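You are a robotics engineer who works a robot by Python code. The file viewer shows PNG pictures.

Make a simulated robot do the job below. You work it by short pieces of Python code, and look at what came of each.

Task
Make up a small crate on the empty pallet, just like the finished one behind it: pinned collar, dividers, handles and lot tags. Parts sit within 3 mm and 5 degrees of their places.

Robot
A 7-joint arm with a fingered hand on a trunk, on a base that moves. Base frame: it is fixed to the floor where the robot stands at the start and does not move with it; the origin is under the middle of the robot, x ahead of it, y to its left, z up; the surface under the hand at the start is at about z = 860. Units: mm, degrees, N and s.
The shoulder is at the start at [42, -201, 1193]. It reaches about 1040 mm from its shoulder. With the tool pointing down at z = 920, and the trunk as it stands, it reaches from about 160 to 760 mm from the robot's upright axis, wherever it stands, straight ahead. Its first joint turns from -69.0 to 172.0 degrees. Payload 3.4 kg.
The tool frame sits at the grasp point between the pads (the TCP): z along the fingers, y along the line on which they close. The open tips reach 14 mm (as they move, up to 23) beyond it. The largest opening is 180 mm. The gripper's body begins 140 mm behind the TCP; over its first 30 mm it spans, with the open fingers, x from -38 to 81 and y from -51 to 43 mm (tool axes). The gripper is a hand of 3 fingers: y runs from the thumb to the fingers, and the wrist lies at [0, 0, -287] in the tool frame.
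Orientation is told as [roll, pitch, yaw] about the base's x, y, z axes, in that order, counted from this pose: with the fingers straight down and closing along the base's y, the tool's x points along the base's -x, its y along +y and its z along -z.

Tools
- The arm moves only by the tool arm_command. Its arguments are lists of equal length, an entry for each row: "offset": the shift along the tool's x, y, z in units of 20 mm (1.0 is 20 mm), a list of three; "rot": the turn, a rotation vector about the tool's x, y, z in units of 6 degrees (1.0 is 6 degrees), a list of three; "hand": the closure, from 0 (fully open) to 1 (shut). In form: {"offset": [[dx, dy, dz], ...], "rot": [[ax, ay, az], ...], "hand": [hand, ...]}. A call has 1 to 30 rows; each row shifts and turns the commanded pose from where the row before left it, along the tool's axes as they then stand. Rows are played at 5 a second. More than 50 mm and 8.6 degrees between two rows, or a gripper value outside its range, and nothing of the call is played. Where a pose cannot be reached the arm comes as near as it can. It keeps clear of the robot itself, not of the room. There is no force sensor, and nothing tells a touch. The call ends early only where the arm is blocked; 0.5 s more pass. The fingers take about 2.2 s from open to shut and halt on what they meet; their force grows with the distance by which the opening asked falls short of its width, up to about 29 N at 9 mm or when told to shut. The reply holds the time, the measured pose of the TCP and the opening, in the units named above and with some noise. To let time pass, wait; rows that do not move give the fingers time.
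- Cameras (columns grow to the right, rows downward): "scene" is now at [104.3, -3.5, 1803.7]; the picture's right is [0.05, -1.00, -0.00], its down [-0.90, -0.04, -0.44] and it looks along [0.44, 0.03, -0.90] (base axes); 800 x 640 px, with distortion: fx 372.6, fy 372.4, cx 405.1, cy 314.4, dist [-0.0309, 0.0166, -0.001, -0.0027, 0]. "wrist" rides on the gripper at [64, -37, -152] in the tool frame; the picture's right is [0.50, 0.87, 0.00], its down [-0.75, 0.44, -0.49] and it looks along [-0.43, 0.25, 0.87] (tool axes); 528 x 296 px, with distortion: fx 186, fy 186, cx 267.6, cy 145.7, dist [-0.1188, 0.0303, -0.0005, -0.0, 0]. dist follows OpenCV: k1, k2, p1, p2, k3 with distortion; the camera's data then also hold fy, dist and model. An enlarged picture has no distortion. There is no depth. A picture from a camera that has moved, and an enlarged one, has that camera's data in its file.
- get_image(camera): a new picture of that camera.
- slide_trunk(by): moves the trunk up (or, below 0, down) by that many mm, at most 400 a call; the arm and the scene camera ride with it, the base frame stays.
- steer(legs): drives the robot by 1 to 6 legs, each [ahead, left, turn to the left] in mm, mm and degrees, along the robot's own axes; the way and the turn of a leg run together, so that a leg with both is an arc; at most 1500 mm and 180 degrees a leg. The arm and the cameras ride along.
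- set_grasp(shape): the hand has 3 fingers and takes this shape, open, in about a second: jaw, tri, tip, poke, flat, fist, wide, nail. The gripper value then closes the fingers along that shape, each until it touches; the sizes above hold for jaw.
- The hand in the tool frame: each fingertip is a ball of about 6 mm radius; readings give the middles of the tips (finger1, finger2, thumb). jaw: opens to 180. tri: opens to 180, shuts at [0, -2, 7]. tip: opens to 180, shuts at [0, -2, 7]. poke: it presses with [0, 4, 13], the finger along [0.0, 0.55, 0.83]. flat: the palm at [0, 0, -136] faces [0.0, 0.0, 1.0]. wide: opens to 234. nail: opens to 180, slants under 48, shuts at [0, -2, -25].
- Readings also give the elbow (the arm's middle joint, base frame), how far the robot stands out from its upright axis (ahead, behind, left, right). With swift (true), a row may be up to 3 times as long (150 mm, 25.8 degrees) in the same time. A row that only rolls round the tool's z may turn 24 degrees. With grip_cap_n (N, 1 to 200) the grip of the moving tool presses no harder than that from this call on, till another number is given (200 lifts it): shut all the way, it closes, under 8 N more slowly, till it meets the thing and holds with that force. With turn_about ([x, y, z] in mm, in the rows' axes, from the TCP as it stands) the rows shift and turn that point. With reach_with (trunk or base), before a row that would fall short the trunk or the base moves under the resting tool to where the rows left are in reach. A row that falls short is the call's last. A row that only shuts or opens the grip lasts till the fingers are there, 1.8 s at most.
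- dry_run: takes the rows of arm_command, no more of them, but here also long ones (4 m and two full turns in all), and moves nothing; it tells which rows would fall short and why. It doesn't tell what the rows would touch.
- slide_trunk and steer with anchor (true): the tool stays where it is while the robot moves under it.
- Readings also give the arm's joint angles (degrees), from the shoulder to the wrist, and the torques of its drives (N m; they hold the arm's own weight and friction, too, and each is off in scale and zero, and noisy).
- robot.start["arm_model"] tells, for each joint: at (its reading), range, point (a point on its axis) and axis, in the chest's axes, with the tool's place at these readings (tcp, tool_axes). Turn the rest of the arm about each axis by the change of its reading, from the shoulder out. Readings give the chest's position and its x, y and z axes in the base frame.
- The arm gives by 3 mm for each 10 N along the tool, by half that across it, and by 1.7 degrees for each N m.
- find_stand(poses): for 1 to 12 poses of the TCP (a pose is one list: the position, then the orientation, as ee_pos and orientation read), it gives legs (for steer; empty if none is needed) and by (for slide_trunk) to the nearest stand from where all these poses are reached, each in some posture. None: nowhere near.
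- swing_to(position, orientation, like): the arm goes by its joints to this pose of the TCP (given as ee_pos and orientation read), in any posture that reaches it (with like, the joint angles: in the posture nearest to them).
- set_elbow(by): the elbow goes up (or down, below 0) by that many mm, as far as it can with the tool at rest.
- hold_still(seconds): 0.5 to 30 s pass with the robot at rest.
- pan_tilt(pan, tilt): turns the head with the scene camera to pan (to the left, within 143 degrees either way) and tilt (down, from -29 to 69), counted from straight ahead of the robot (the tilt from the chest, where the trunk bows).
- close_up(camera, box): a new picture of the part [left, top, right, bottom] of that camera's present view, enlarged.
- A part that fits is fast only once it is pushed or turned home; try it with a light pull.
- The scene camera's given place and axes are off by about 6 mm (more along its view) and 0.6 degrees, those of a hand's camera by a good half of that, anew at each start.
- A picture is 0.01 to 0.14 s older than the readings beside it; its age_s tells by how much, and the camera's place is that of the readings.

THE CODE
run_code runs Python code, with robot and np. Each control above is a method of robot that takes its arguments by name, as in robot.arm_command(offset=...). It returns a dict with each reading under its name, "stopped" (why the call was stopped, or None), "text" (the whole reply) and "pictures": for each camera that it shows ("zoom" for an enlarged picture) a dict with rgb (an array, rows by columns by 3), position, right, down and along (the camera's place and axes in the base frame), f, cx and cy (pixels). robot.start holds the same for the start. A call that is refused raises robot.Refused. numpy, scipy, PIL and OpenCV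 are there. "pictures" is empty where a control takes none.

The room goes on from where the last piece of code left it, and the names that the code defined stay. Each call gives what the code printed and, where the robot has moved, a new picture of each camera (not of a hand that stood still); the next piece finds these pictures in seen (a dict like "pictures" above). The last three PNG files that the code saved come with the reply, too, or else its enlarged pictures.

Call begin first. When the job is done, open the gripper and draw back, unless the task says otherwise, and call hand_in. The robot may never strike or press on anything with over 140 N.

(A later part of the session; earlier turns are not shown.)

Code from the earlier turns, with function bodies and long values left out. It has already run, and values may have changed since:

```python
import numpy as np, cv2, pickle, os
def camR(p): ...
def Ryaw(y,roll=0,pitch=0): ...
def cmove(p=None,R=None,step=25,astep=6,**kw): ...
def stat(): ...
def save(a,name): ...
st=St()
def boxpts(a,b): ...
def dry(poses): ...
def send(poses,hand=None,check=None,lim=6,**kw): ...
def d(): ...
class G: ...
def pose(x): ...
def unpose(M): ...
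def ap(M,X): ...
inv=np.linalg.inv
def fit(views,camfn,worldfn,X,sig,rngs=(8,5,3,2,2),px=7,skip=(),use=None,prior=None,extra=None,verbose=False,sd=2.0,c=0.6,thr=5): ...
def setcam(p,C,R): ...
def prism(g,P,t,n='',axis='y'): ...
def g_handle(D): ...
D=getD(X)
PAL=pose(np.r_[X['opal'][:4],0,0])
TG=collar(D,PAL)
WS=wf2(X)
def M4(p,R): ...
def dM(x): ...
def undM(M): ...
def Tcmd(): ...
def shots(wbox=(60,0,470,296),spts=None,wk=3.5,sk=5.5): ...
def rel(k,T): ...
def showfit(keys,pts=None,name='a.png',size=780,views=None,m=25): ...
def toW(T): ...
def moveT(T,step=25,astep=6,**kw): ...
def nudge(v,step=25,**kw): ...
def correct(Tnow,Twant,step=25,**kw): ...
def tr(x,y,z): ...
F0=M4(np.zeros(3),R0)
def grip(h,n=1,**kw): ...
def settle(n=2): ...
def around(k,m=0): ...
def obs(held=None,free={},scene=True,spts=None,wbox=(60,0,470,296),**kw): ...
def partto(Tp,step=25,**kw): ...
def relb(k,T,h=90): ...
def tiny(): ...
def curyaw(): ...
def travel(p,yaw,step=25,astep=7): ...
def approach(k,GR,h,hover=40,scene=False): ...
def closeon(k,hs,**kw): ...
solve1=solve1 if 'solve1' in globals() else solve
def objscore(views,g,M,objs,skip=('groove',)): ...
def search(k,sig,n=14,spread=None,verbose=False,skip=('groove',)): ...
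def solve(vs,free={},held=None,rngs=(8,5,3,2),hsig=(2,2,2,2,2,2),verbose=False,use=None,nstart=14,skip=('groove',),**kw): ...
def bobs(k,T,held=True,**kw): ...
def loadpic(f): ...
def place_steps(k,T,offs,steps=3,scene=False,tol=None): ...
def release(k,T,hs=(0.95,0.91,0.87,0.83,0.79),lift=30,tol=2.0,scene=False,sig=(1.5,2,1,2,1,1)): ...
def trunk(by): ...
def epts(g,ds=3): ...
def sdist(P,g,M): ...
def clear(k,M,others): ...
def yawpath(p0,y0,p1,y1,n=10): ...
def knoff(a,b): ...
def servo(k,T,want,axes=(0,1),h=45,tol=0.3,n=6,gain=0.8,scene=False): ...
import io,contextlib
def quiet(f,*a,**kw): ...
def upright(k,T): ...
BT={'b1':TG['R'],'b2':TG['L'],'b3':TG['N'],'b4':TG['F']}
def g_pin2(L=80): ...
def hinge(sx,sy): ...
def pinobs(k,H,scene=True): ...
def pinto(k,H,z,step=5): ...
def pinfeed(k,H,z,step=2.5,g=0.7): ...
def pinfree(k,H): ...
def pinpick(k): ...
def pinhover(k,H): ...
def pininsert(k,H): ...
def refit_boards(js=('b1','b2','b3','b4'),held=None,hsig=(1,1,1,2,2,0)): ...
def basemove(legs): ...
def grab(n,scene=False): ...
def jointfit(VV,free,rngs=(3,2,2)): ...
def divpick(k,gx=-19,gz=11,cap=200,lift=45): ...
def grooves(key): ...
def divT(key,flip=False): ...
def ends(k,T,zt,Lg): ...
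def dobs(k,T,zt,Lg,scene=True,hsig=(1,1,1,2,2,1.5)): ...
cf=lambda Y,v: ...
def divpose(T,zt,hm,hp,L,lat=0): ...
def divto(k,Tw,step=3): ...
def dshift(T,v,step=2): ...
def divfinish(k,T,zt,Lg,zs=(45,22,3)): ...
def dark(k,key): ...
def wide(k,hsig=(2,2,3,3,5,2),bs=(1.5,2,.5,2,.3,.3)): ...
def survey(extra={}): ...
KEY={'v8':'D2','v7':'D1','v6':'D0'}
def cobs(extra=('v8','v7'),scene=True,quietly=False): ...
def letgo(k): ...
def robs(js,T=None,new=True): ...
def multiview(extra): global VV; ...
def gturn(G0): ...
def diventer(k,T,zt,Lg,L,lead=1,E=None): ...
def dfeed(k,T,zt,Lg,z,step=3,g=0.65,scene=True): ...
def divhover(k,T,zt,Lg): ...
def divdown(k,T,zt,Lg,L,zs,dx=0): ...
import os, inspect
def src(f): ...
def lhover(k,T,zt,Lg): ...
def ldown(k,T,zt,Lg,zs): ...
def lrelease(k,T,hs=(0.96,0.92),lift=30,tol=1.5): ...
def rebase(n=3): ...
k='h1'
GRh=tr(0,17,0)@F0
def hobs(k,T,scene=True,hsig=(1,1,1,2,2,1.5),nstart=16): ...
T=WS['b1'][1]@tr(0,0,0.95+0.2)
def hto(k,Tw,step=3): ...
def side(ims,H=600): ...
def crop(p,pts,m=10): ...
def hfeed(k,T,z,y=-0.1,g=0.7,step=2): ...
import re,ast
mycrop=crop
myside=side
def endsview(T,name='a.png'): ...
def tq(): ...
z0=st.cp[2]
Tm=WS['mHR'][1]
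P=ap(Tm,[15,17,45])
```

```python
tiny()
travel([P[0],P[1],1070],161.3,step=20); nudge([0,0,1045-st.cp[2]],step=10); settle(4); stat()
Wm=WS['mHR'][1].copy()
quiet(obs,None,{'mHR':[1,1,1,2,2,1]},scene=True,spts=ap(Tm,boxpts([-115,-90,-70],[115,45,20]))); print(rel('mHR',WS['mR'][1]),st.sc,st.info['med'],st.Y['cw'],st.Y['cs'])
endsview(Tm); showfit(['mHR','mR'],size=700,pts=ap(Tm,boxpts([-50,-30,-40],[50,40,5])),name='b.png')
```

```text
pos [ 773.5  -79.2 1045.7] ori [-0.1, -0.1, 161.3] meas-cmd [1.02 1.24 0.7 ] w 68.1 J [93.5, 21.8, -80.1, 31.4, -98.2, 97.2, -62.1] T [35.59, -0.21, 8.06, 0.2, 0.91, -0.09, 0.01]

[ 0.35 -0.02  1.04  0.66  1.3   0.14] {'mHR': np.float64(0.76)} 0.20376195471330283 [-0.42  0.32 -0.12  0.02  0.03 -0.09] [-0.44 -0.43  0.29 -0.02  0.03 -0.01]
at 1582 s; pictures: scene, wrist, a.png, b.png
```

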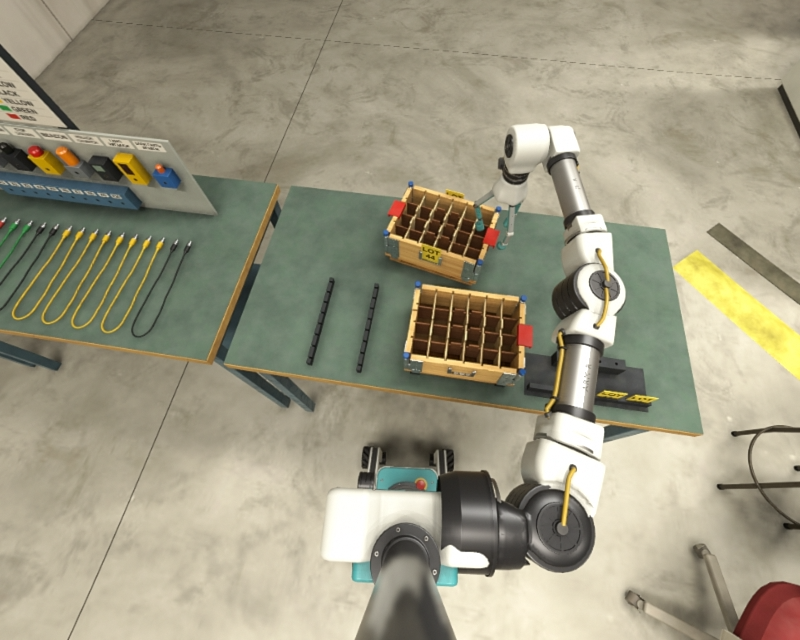

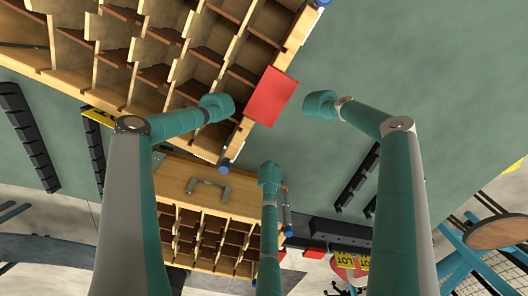

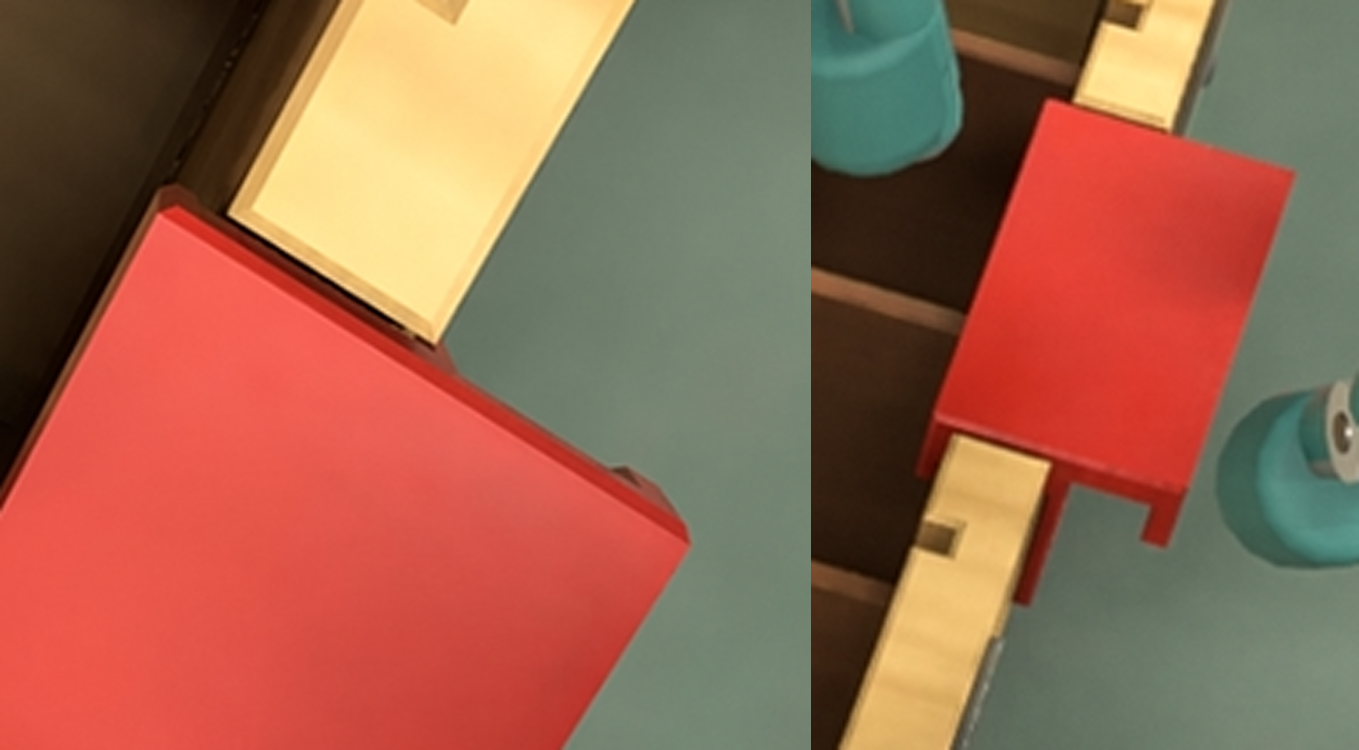

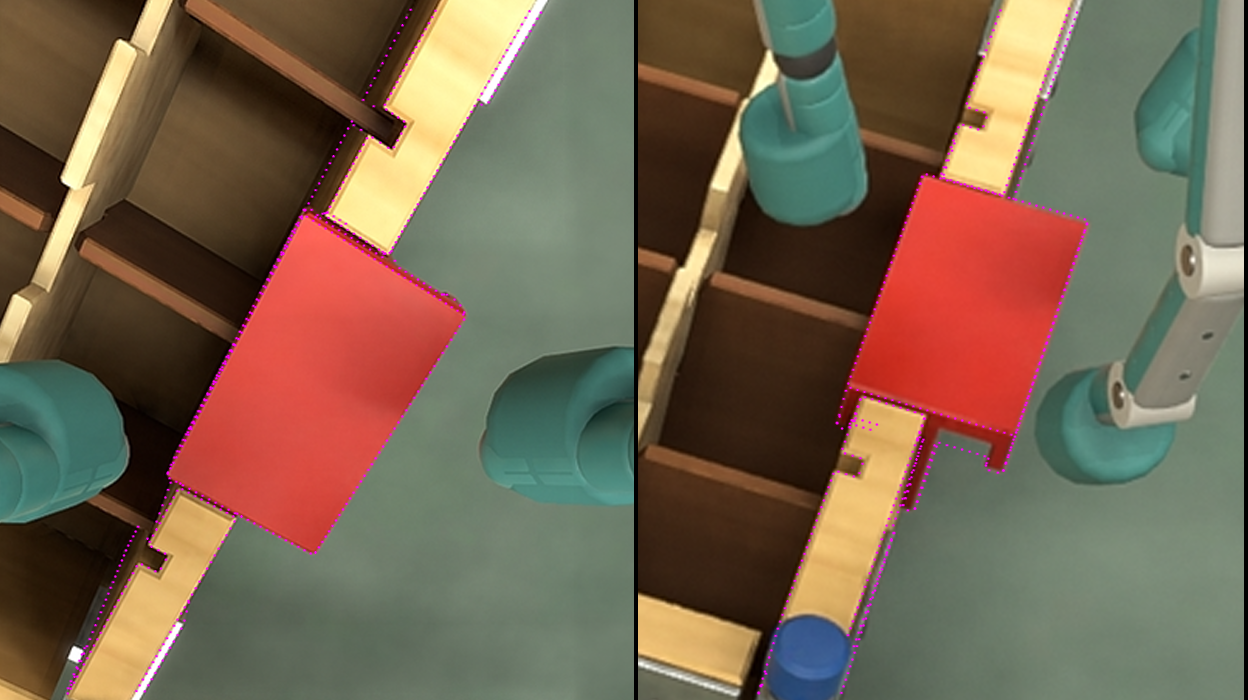

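```python
tiny(); WS['mHR']=(WS['mHR'][0],Wm)
nudge([0,0,1075-st.cp[2]]); T=WS['b1'][1]@tr(0,0,1.15)
grip(0.97,1); Tg=pose(unpose(T)[:4])@tr(0,0,13)@F0
travel([Tg[0,3],Tg[1,3],1075],173.74,step=20); moveT(tr(0,0,12)@Tg,step=8); settle(); rebase()
def hfree(k,T,b=None,scene=True):
    fr={k:[1,1,1,2,2,1]}
    if b: fr[b]=[.6,.6,.2,.3,.05,.3]
    with contextlib.redirect_stdout(io.StringIO()): obs(None,fr,scene=scene,spts=ap(T,boxpts([-115,-90,-70],[115,45,20])),nstart=10)
    print('  handle/TG',rel(k,TG[KEY[k]]),'| /board',rel(k,WS[b][1]) if b else '','| board',rel(b,BT[b]) if b else '',{j:float(v) for j,v in st.sc.items()},'m%.2f'%st.info['med'],'| tool',(inv(T)@st.T)[:3,3],'dz %.1f'%d()[2],tq())
hfree(k,T,'b1')
correct(st.T,tr(0,0,2)@Tg,step=3); settle(); hfree(k,T,'b1'); print(st.r['fingertips'])
nudge([0,0,-4],step=1); settle(); hfree(k,T,'b1'); print(st.r['fingertips'])
```

```text
rebased [ 0.61  0.84 -0.61]
  handle/TG [ 0.23  2.56  0.36 -4.56  0.16 -0.13] | /board [-0.12  1.53  1.68 -4.55  0.18 -0.16] | board [ 0.35  1.03 -0.37 -0.01 -0.01  0.03] {'h1': 0.69, 'b1': 0.74} m0.25 | tool [-1.23 -1.5  24.4 ] dz 0.2 [21.49  1.96 13.78 -0.81]
  handle/TG [ 0.77  2.48  0.44 -4.25  2.08  0.33] | /board [ 0.44  1.44  1.78 -4.26  2.1   0.29] | board [ 0.34  1.04 -0.39  0.   -0.01  0.04] {'h1': 0.69, 'b1': 0.72} m0.27 | tool [-0.34  0.33 15.58] dz 0.7 [21.06  2.02 13.88 -0.48]
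[[8.3, 4.7, 7.1], [-8.2, 3.5, 6.7], [-0.4, -9.0, 8.5]]
  handle/TG [ 0.7   2.04  0.23 -2.03  2.27  0.36] | /board [ 0.37  0.98  1.54 -1.99  2.29  0.33] | board [ 0.34  1.06 -0.37 -0.03 -0.02  0.04] {'h1': 0.69, 'b1': 0.74} m0.27 | tool [ 0.73 -0.16 13.69] dz 3.9 [18.61  2.16 11.26 -0.79]
[[8.3, 4.7, 7.1], [-8.2, 3.5, 6.7], [-0.4, -9.0, 8.5]]
at 1598 s; pictures: scene, wrist, a.png
```

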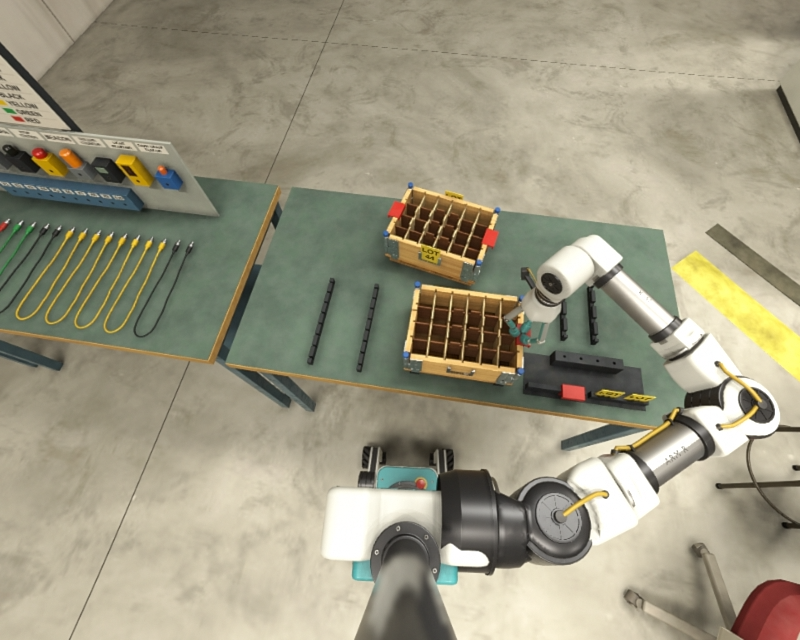

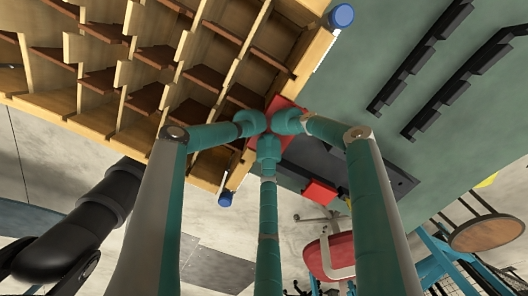

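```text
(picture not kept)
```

```python
dshift(T,[0,0,1.3],step=1)
for i in range(2):
    dshift(T,[-0.3,-1.6,0],step=0.8); hfree(k,T,'b1')
showfit([k,'b1'],size=700,pts=ap(T,boxpts([-50,-30,-40],[50,40,5])))
```

```text
handle/TG [ 0.49  1.59  0.26 -1.73  2.16  0.27] | /board [ 0.21  0.66  1.57 -1.77  2.18  0.25] | board [ 0.28  0.93 -0.36  0.04 -0.02  0.02] {'h1': 0.66, 'b1': 0.74} m0.26 | tool [-0.09 -1.35 14.7 ] dz 1.6 [19.13  0.94 11.44 -0.54]
  handle/TG [ 0.77  0.89  0.44 -1.87  2.77  0.51] | /board [ 0.45 -0.02  1.73 -1.89  2.79  0.49] | board [ 0.32  0.91 -0.34  0.02 -0.02  0.02] {'h1': 0.67, 'b1': 0.72} m0.25 | tool [-0.56 -2.47 13.87] dz 1.9 [19.18  1.46 12.05 -0.03]
at 1603 s; pictures: scene, wrist, a.png
```

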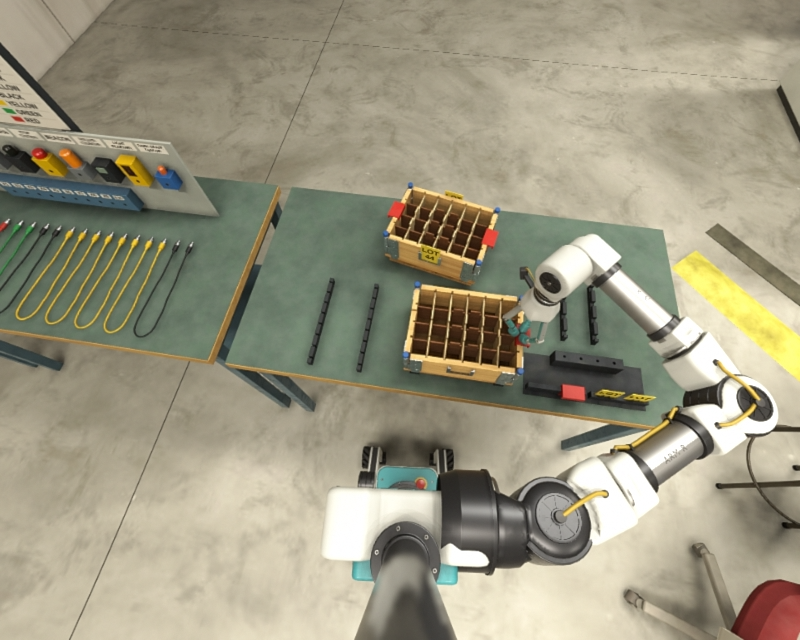

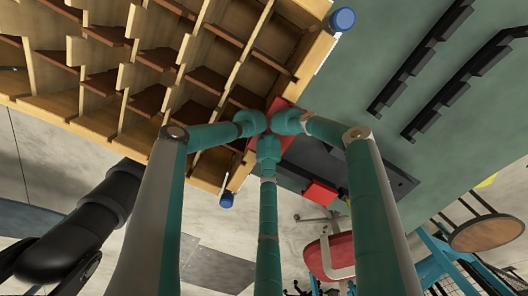

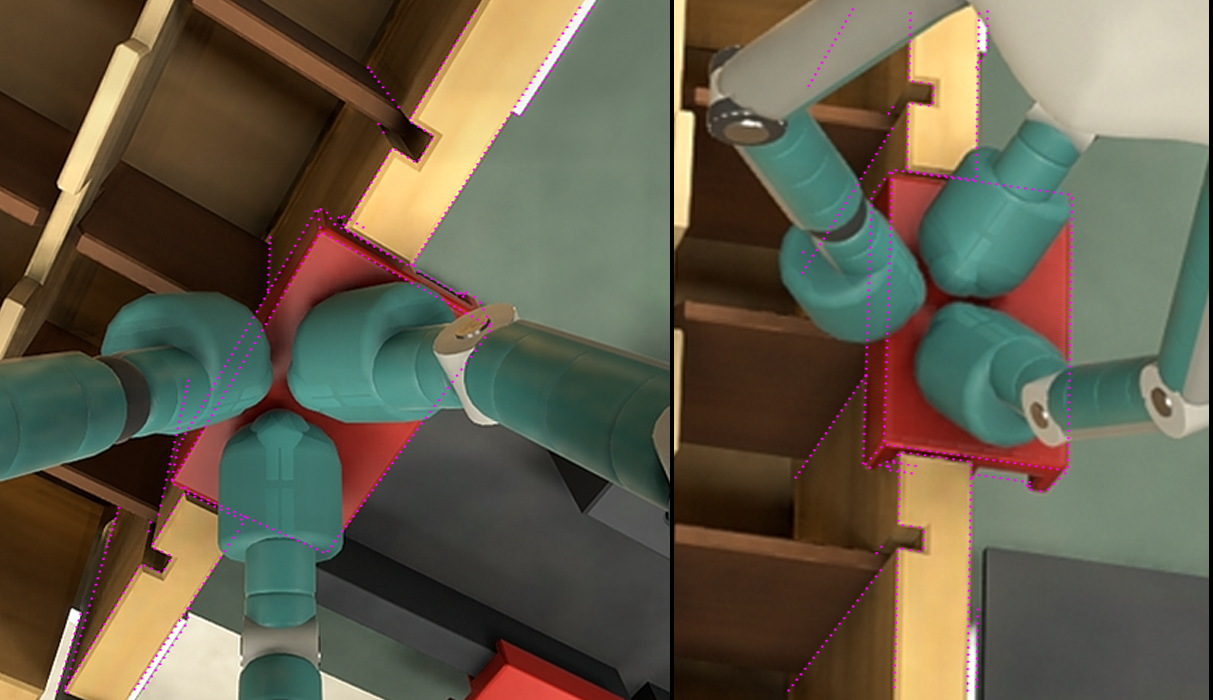

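```python
dshift(T,[0,-1.5,0],step=0.8); hfree(k,T,'b1')
nudge([0,0,4],step=0.8); nudge([0,0,30],step=6); grip(0.62,3); dshift(T,[0,17,0],step=8); hfree(k,T,'b1')
endsview(T); 
for n in ['build','handle','mkhandle','geoms','mk']:
    print(n, n in globals())
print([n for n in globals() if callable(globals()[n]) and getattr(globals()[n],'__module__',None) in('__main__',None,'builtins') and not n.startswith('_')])
```

```text
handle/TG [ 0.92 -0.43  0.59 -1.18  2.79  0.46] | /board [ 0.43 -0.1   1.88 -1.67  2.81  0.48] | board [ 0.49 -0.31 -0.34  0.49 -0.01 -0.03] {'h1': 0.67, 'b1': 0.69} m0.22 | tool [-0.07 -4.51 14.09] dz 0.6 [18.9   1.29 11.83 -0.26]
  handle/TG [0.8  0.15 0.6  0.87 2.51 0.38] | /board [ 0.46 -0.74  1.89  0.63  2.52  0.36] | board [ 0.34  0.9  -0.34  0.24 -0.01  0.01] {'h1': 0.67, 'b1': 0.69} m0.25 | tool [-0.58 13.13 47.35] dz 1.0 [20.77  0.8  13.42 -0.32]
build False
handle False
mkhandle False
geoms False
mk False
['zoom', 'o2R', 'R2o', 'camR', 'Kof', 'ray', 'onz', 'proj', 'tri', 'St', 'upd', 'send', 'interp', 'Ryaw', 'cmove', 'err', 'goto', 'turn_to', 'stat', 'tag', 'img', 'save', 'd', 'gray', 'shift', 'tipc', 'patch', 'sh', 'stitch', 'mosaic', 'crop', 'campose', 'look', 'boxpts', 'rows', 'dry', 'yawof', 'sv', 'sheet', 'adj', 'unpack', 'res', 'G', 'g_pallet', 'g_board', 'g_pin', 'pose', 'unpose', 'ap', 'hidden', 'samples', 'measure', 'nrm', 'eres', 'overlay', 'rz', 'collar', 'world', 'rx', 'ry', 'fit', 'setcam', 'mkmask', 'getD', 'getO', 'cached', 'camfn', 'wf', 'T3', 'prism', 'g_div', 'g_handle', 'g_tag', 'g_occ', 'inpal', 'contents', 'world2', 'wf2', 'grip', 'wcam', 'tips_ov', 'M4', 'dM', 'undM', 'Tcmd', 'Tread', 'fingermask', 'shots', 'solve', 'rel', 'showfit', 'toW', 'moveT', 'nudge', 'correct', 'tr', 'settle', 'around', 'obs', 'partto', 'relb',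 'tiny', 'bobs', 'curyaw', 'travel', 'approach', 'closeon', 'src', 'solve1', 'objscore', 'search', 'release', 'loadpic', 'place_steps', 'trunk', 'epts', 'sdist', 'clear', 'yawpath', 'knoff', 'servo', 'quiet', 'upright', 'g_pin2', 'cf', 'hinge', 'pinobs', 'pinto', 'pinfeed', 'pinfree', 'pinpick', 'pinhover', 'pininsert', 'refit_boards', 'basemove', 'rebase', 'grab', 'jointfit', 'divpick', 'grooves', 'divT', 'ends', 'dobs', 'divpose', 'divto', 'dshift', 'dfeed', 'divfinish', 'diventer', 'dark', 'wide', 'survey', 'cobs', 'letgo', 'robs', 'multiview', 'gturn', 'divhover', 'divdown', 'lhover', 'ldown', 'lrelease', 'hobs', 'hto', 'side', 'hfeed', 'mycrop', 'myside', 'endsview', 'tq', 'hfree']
at 1612 s; pictures: scene, wrist, a.png
```

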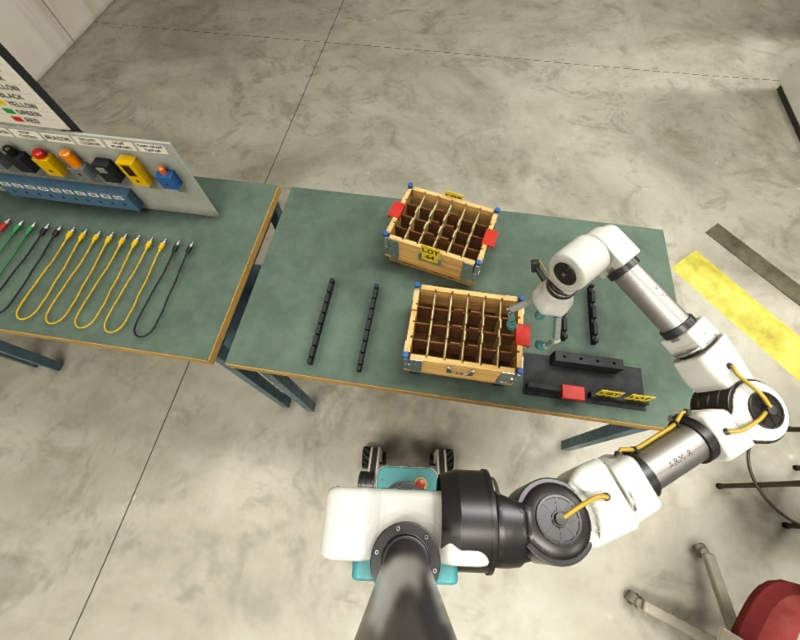

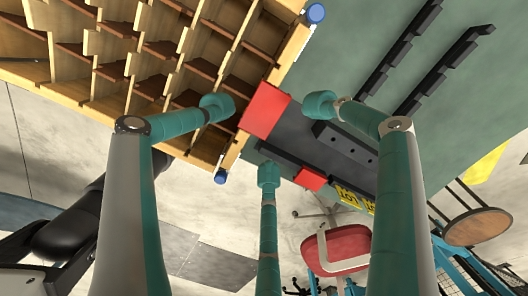

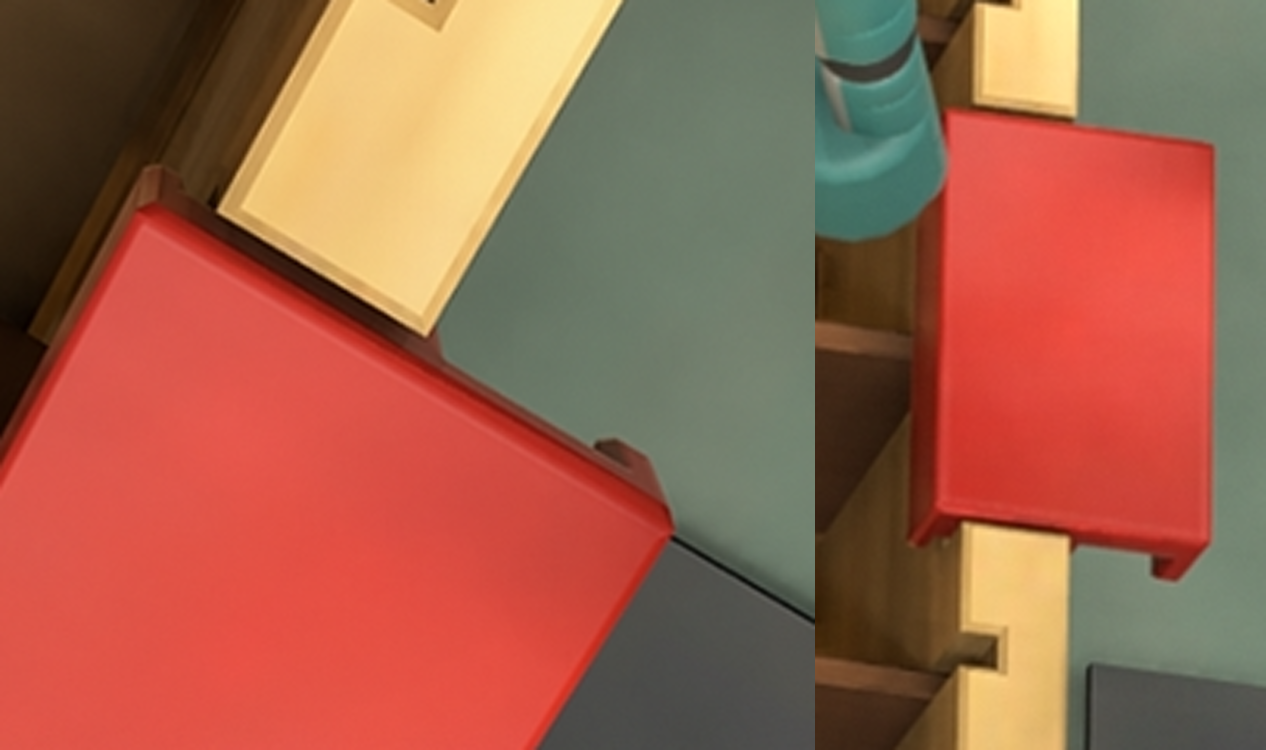

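```python
for f in sorted(x for x in os.listdir('.') if x.startswith('lib')):
    s=open(f).read()
    for n in ast.parse(s).body:
        if isinstance(n,(ast.FunctionDef,ast.ClassDef)) and n.name in('g_handle','g_tag','prism','G','g_board','fit','samples'): print(f,ast.get_source_segment(s,n))
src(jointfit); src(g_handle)
showfit([k],size=750,pts=ap(T,boxpts([-35,-15,-36],[35,30,0])),m=5)
```

```text
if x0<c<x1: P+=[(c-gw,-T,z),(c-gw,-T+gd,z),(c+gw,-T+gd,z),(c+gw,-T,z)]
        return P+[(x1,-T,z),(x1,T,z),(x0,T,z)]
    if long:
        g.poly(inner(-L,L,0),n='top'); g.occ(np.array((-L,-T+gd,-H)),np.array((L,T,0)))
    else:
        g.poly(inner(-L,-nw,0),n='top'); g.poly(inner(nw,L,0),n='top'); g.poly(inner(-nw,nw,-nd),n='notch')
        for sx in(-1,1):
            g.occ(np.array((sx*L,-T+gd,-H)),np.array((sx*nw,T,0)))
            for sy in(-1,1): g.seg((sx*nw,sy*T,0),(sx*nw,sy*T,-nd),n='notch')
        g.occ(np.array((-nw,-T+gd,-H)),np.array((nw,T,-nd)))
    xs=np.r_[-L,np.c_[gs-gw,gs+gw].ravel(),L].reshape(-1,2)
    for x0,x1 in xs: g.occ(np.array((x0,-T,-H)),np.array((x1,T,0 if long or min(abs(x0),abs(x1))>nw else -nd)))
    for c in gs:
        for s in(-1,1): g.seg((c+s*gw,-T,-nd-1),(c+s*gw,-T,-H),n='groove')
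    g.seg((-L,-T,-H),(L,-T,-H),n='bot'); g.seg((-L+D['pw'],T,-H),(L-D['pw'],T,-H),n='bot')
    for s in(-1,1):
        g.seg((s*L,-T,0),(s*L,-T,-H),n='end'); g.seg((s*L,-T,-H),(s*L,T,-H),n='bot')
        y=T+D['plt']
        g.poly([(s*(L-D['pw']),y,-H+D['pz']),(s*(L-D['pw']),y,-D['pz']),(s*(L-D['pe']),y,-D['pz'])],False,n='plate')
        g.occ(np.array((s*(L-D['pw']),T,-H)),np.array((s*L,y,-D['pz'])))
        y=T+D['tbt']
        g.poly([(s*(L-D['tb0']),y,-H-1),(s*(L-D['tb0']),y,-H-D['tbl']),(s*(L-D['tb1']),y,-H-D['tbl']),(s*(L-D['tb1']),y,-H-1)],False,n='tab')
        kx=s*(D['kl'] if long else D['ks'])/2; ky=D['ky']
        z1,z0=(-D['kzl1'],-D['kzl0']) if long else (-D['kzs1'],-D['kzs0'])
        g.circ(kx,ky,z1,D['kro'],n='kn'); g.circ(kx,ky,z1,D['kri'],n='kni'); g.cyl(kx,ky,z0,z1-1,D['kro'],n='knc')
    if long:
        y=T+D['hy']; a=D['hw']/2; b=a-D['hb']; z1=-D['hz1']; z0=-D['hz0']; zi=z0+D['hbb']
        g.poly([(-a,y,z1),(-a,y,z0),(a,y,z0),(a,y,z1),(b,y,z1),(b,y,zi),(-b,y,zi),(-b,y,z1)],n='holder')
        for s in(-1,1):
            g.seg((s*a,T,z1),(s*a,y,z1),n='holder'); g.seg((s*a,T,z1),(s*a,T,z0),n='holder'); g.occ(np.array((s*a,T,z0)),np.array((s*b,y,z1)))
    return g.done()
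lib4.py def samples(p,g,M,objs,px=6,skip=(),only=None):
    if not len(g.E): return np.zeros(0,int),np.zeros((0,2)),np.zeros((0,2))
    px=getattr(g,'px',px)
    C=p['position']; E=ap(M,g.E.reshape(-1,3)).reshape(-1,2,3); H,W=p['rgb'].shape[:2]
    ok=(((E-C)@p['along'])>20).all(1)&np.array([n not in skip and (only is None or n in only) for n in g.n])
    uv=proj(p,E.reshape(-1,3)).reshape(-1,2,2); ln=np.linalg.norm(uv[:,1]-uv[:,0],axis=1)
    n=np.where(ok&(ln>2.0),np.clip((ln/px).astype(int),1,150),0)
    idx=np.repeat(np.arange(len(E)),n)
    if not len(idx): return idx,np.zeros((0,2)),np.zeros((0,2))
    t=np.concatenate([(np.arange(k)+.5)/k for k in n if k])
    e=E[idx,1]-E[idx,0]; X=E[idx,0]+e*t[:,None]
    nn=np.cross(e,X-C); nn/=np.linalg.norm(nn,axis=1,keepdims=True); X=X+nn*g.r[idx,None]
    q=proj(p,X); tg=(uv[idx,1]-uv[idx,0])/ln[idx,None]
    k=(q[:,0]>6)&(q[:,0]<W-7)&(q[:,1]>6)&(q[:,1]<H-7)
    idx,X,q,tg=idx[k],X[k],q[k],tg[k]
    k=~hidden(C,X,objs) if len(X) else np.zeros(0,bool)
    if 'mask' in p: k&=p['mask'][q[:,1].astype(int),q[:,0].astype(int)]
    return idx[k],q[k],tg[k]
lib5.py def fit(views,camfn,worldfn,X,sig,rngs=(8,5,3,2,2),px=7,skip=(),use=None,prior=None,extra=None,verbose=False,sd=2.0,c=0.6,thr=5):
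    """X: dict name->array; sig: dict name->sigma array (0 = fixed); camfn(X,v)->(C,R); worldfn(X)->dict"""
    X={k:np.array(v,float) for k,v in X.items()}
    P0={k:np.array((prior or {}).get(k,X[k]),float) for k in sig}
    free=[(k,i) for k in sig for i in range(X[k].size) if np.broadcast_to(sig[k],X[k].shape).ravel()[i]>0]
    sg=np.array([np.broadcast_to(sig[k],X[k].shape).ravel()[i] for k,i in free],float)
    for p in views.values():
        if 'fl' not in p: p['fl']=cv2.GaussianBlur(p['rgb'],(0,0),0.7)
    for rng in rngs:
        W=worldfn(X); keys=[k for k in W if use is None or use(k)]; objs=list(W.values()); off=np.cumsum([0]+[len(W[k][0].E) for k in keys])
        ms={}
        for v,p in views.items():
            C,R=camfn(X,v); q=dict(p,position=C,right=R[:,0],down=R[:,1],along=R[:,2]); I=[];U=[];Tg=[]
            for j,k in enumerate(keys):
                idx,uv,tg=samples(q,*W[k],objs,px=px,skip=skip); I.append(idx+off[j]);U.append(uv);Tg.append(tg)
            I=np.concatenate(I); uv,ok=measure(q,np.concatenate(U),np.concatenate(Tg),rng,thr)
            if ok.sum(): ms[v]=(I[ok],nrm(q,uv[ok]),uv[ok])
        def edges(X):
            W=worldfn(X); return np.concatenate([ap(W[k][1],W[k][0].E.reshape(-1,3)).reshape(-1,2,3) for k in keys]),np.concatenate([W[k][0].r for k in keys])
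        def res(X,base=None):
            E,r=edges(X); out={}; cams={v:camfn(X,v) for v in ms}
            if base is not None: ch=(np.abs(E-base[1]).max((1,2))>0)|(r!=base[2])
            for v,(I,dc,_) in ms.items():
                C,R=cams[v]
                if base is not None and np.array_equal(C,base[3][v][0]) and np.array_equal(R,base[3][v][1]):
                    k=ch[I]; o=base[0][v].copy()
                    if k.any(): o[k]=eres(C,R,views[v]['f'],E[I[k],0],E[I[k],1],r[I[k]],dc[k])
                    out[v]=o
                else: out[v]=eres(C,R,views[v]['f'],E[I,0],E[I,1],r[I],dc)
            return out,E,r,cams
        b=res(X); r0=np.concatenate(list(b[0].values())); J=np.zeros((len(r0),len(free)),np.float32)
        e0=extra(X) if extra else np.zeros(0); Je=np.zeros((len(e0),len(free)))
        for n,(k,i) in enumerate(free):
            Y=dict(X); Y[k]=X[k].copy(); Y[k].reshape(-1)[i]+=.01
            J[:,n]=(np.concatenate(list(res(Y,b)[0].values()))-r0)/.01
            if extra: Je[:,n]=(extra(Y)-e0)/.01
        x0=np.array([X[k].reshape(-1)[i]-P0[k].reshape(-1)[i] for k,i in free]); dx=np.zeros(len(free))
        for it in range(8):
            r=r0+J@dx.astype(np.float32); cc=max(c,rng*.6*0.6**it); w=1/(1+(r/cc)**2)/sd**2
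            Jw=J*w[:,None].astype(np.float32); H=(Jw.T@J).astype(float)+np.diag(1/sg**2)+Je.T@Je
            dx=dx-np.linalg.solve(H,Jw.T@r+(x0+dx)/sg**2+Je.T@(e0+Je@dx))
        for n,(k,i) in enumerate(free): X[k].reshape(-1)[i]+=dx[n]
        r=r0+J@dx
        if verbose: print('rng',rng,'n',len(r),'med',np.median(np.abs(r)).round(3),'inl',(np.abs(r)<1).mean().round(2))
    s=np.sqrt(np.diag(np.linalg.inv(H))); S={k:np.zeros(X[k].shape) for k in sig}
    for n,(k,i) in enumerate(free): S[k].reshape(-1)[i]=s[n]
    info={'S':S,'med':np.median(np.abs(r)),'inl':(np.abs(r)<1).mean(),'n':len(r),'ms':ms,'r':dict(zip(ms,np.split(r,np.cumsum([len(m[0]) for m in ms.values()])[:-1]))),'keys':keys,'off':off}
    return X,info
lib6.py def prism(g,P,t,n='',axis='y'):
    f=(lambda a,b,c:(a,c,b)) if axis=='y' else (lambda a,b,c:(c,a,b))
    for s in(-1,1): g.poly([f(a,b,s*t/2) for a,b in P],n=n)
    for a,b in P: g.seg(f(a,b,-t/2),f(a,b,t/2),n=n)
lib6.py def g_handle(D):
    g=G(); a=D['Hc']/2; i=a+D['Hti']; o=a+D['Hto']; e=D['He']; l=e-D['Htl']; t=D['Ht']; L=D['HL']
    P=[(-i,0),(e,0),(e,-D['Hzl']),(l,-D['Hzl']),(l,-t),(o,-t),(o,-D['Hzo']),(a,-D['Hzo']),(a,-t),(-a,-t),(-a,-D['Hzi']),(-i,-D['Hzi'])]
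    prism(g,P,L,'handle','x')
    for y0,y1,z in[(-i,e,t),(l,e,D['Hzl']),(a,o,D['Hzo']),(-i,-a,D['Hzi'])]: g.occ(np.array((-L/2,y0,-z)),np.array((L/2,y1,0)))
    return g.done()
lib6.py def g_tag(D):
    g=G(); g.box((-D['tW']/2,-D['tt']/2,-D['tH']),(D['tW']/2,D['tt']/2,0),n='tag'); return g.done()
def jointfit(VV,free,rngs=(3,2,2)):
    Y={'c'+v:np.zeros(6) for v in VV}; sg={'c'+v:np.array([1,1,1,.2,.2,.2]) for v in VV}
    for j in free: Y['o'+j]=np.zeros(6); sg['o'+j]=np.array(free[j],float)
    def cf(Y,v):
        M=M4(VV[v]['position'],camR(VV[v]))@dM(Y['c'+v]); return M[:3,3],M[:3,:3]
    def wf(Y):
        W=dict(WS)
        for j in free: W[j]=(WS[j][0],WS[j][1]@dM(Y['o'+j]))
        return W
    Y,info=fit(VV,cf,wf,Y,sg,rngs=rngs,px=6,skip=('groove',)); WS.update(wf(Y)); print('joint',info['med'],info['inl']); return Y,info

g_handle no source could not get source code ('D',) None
at 1612 s; pictures: a.png
```

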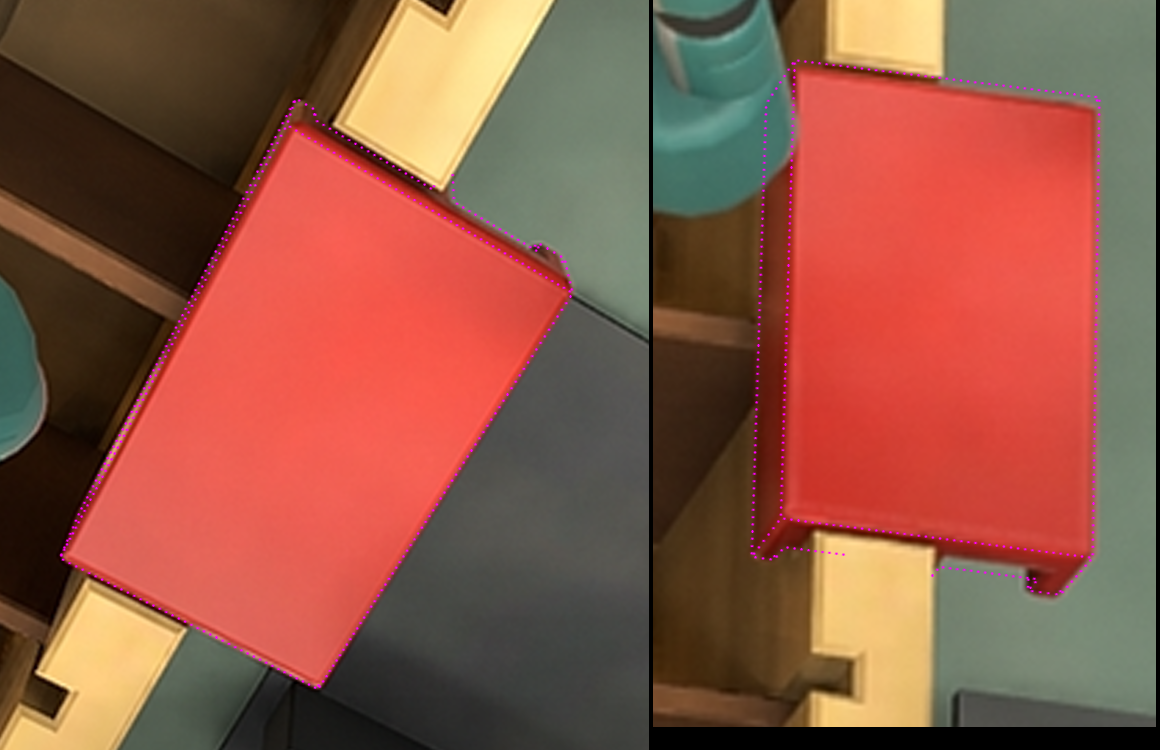

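```python
HV={}
def grabv(n,spts=None,wbox=(60,0,470,296),skipk=('h1','h2')):
    settle(3); vs=shots(wbox,spts,wk=5,sk=6); st.raw=vs
    with contextlib.redirect_stdout(io.StringIO()): solve1(vs,rngs=(7,5,3,2),use=lambda j:j not in skipk)
    for v in vs: HV[v+n]=st.vs[v]
    print(n,'med %.2f'%st.info['med'],st.E)
grip(0.2,4); nudge([0,0,1040-st.cp[2]])
grabv('a',boxpts([330,-330,860],[620,180,1000]))
travel([480,-110,1040],250); grabv('b')
travel([420,-190,1040],130); grabv('c')
travel([560,-170,1040],173.74); grabv('d')
travel([500,-220,1040],83.74); grabv('e')
ims=[mycrop(HV[v],ap(WS['h1'][1],boxpts([-35,-15,-36],[35,30,0])),m=15) for v in HV]
print([i.shape for i in ims]); 
ims=[i for i in ims if min(i.shape[:2])>20]
save(myside(ims[:3],H=520),'a.png'); save(myside(ims[3:],H=520),'b.png')
save(myside([mycrop(HV['sa'],ap(WS['b2'][1],boxpts([-45,-15,-20],[45,15,0])),m=15),mycrop(HV['sa'],ap(WS['h2'][1],boxpts([-35,-15,-36],[35,30,0])),m=15)],H=600),'c.png')
```

```text
a med 0.30 [ 0.63 -0.56  1.38 -0.01 -0.19  0.1 ]
b med 0.27 [-0.36  0.14  0.63  0.17  0.04 -0.06]
c med 0.42 [ 0.52  0.47  0.51  0.16 -0.09  0.37]
d med 0.35 [ 0.84  0.17  1.36 -0.22 -0.13 -0.04]
e med 0.33 [ 1.1  -1.24  0.44 -0.01 -0.09 -0.12]
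[(420, 362, 3), (218, 157, 3), (314, 361, 3), (444, 403, 3), (355, 309, 3), (316, 345, 3)]
at 1632 s; pictures: scene, wrist, a.png, b.png, c.png
```

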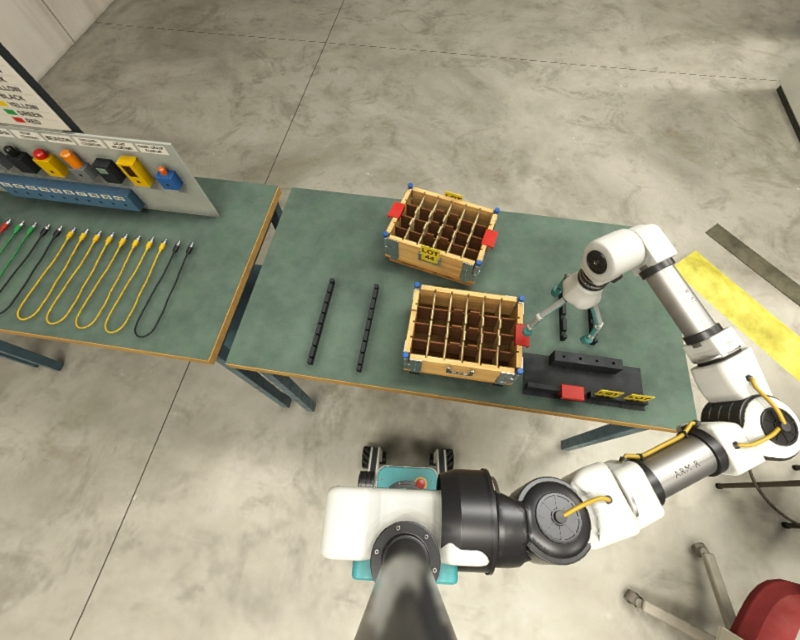

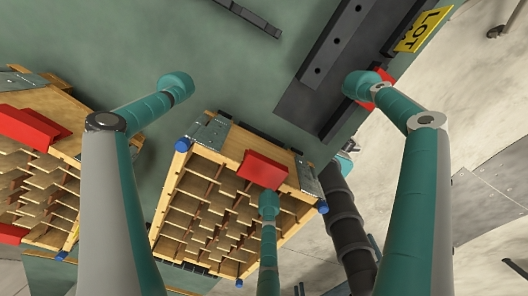

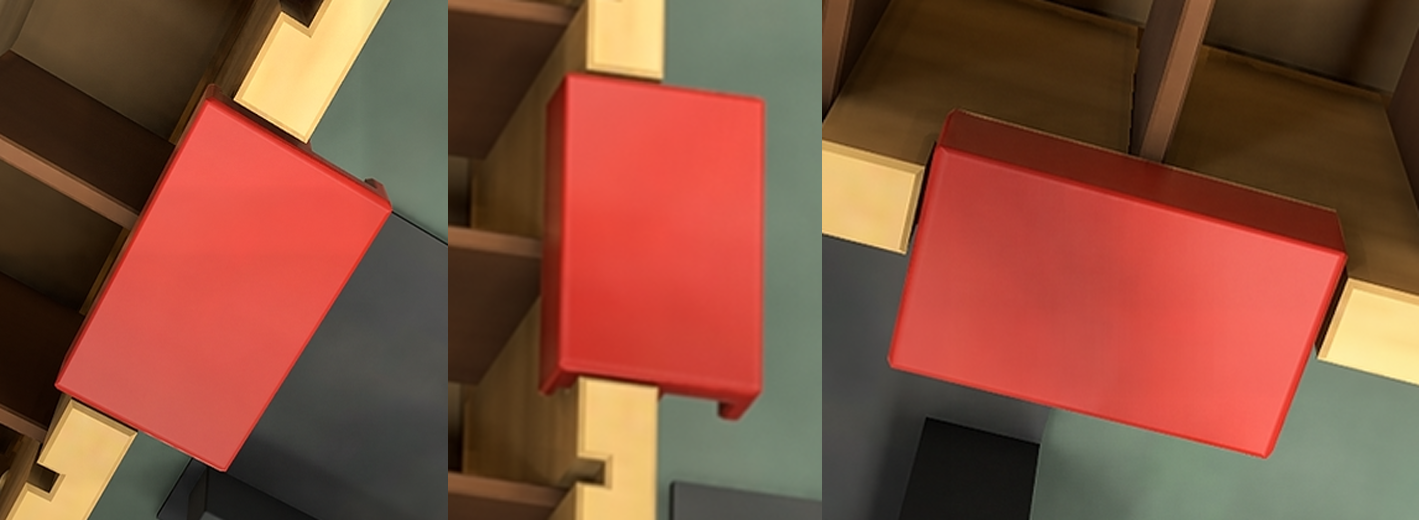

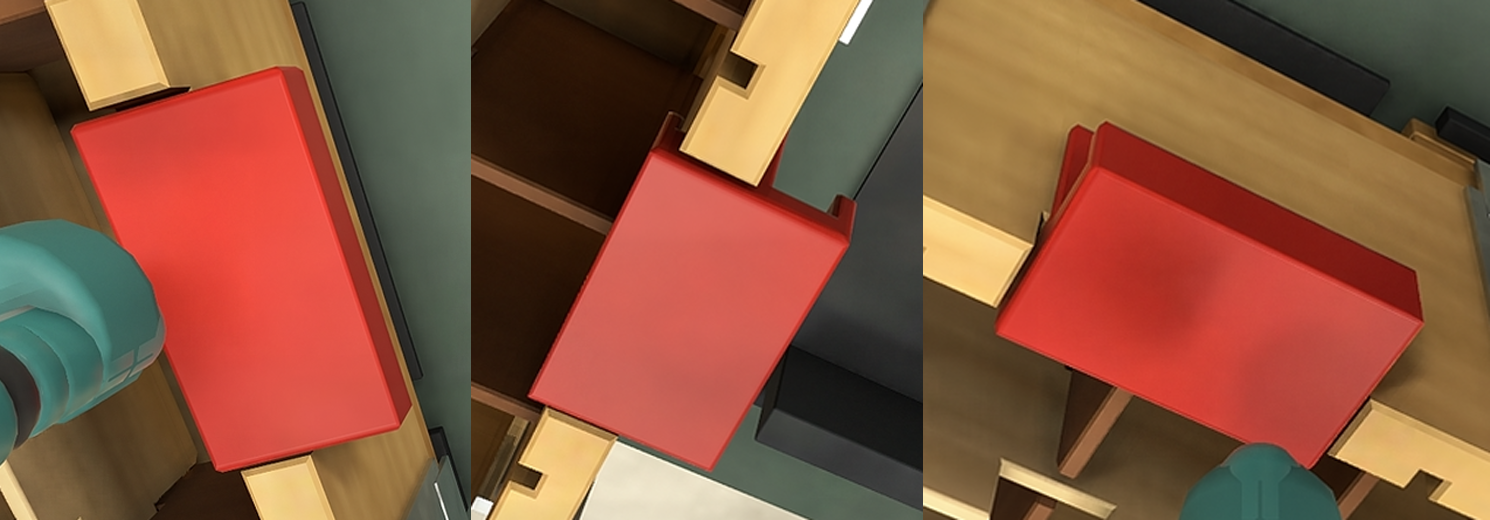

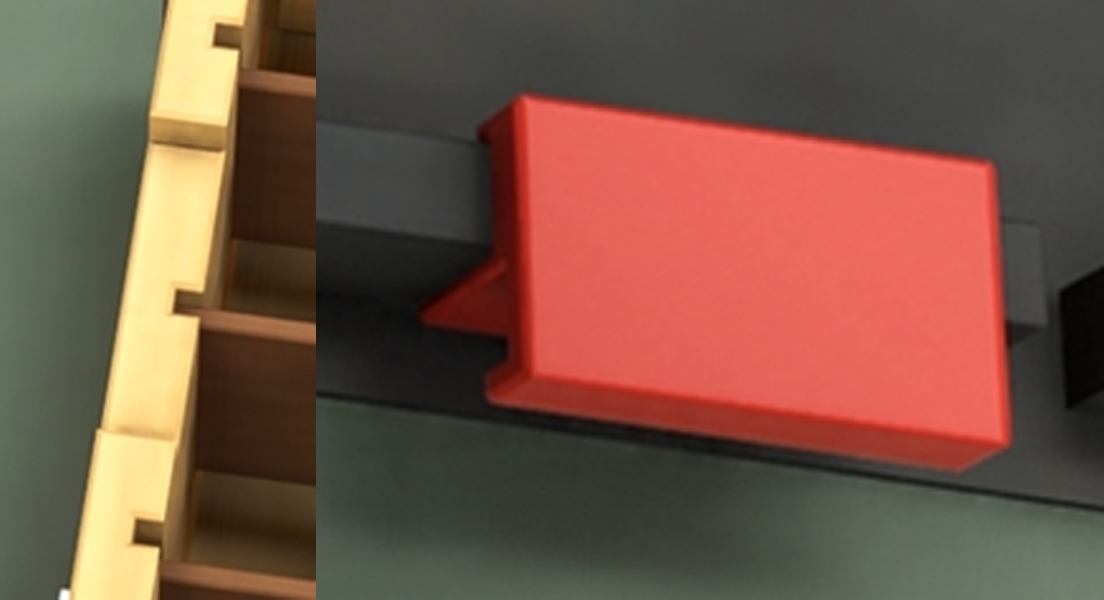

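```python
def g_handle2(x):
    Hc,Hti,Hto,e,Htl,t,L,zl,zo,zi,t2=x
    g=G(); a=Hc/2; i=a+Hti; o=a+Hto; l=e-Htl
    P=[(-i,0),(e,0),(e,-zl),(l,-zl),(l,-t2),(o,-t2),(o,-zo),(a,-zo),(a,-t),(-a,-t),(-a,-zi),(-i,-zi)]
    prism(g,P,L,'handle','x')
    for y0,y1,z in[(-i,e,t2),(-i,o,t),(l,e,zl),(a,o,zo),(-i,-a,zi)]: g.occ(np.array((-L/2,y0,-z)),np.array((L/2,y1,0)))
    return g.done()
x0=np.array([D[n] for n in('Hc','Hti','Hto','He','Htl','Ht','HL','Hzl','Hzo','Hzi')]+[5.7]); x0[5]=10.8
WS['h1']=(WS['h1'][0],WS['b1'][1]@pose([0.3,-0.7,1.2]))
Y={'c'+v:np.zeros(6) for v in HV}; sg={'c'+v:np.array([1,1,1,.2,.2,.2]) for v in HV}
fr={'h1':[1,1,1,2,2,1],'b1':[.6,.6,.2,.3,.05,.3],'h2':[1,1,1,.1,.1,.3],'mHR':[.5,.5,1,.05,.05,.05]}
for j in fr: Y['o'+j]=np.zeros(6); sg['o'+j]=np.array(fr[j],float)
Y['x']=x0; sg['x']=np.array([.1,.3,.3,.5,.3,.7,.5,.7,.7,.7,.7])
def cf_(Y,v):
    M=M4(HV[v]['position'],camR(HV[v]))@dM(Y['c'+v]); return M[:3,3],M[:3,:3]
def wf_(Y):
    W=dict(WS); g=g_handle2(Y['x'])
    for j in fr: W[j]=(g if j!='b1' else WS[j][0],WS[j][1]@dM(Y['o'+j]))
    return W
Y,info=fit(HV,cf_,wf_,Y,sg,rngs=(5,4,3,2,2),px=5,skip=('groove',)); W=wf_(Y); print(info['med'],info['inl'],Y['x'],info['S']['oh1'])
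print('h1/b1',undM(inv(W['b1'][1])@W['h1'][1]),'h1/TG',undM(inv(TG['HR'])@W['h1'][1]),'model',undM(inv(W['mR'][1])@W['mHR'][1]),'b1',undM(inv(BT['b1'])@W['b1'][1]))
WS.update(W); gh=g_handle2(Y['x']); WS['mHL']=(gh,WS['mHL'][1])
st.vs={v:setcam(HV[v],*cf_(Y,v)) for v in('wb','wd','we','sa')}; showfit(['h1'],size=420,m=10)
```

```text
0.29207990437445164 0.8805736723013443 [15.69  2.57  2.59 26.1   3.91  9.56 59.63 13.71 35.9  14.49  5.27] [0.04 0.16 0.06 0.15 0.14 0.06]
h1/b1 [ 0.2  -0.6   0.99 -0.11 -0.11 -0.01] h1/TG [ 0.63  0.36 -0.32 -0.26 -0.13 -0.02] model [-0.12  0.09  1.02  0.    0.    0.  ] b1 [ 0.43  0.95 -0.36 -0.14 -0.02 -0.02]
at 1632 s; pictures: a.png
```

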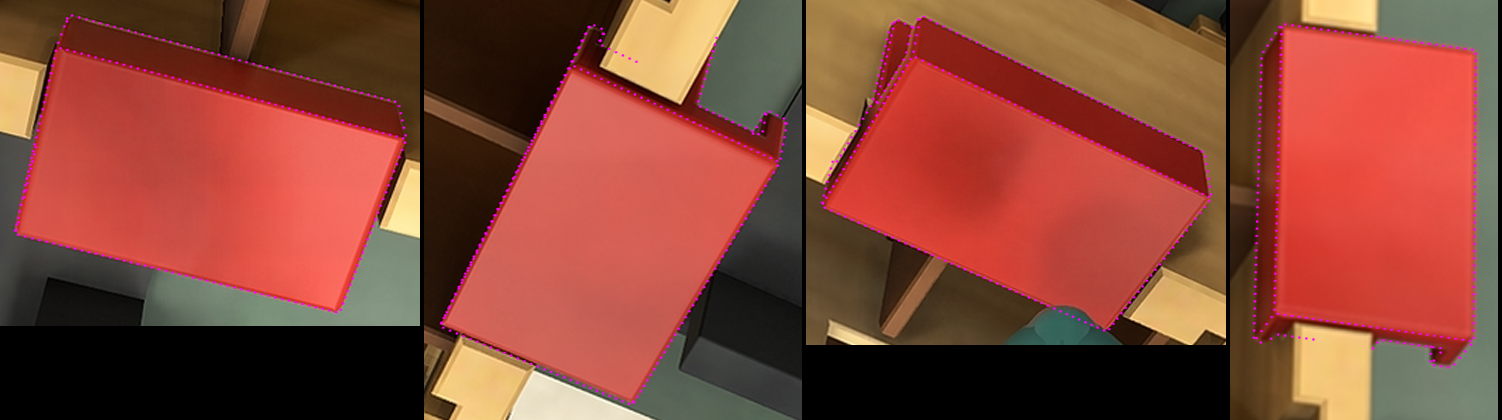

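```python
k='h2'; grip(0.62,2); rebase()
Tg=pose(unpose(WS[k][1])[:4])@GRh
travel([Tg[0,3],Tg[1,3],1030],83.74); moveT(tr(0,0,30)@Tg,step=12); settle()
quiet(obs,None,{},scene=False); print(undM(inv(Tg)@st.T),st.info['med'],objscore(st.vs,*WS[k],list(WS.values())))
assert np.abs(undM(inv(Tg)@st.T)[:2]).max()<4
correct(st.T,Tg,step=5); settle(); quiet(obs,None,{},scene=False); e=undM(inv(Tg)@st.T); print('at',e)
if np.abs(e[:3]).max()>0.8: correct(st.T,Tg,step=1); settle()
print(grip(0.70,2,grip_cap_n=4)); print(grip(0.80,4)); print(grip(0.80,2,grip_cap_n=200)); print(grip(0.82,3))
st.G=inv(tr(0,18.3,-2)@F0)
nudge([0,0,40],step=4); settle()
obs(k,hsig=(1.5,2.5,1.5,4,3,3),nstart=20,spts=np.r_[around(k),ap(PAL,boxpts([-112,-152,0],[0,-100,95]))]); print(st.r['fingertips']); showfit([k],m=80,size=600)
```

```text
rebased [-0.5  -1.63  0.7 ]

[ -1.51  -0.43 -30.69   0.06   0.06   0.14] 0.3061676786893298 0.6683543281565733

at [ 0.38 -0.42  0.33 -0.02 -0.08 -0.38]
(53.5, array([[ 29.1,  16.6,   6.7],
       [-28.7,  16.9,   8.9],
       [  0.3, -33.8,   7.6]]))
(44.9, array([[ 21. ,  14.2,   7.2],
       [-21.3,  14.6,   6.9],
       [  0.3, -30.7,   6.8]]))
(38.4, array([[  5.7,  11.7,   2.4],
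       [ -5. ,  11.8,   2.7],
       [  0.3, -30.7,   6.8]]))
(38.4, array([[  4.7,  11.7,   2.3],
       [ -5.4,  12.6,   1.9],
       [  0.4, -29. ,   6.6]]))
fit med 0.24 inl 0.89 true-cmd [ 1.46  0.78  0.31 -0.06 -0.05  0.21] {'h2': ' w:n109/inl0.86 s:n65/inl0.77'}
  score {'h2': np.float64(0.64)}
  G [ -0.28 -17.35  -3.1   -5.89  -0.69  -0.01]
[[4.7, 11.7, 2.3], [-5.4, 12.6, 1.9], [0.4, -29.0, 6.6]]
at 1651 s; pictures: scene, wrist, a.png
```

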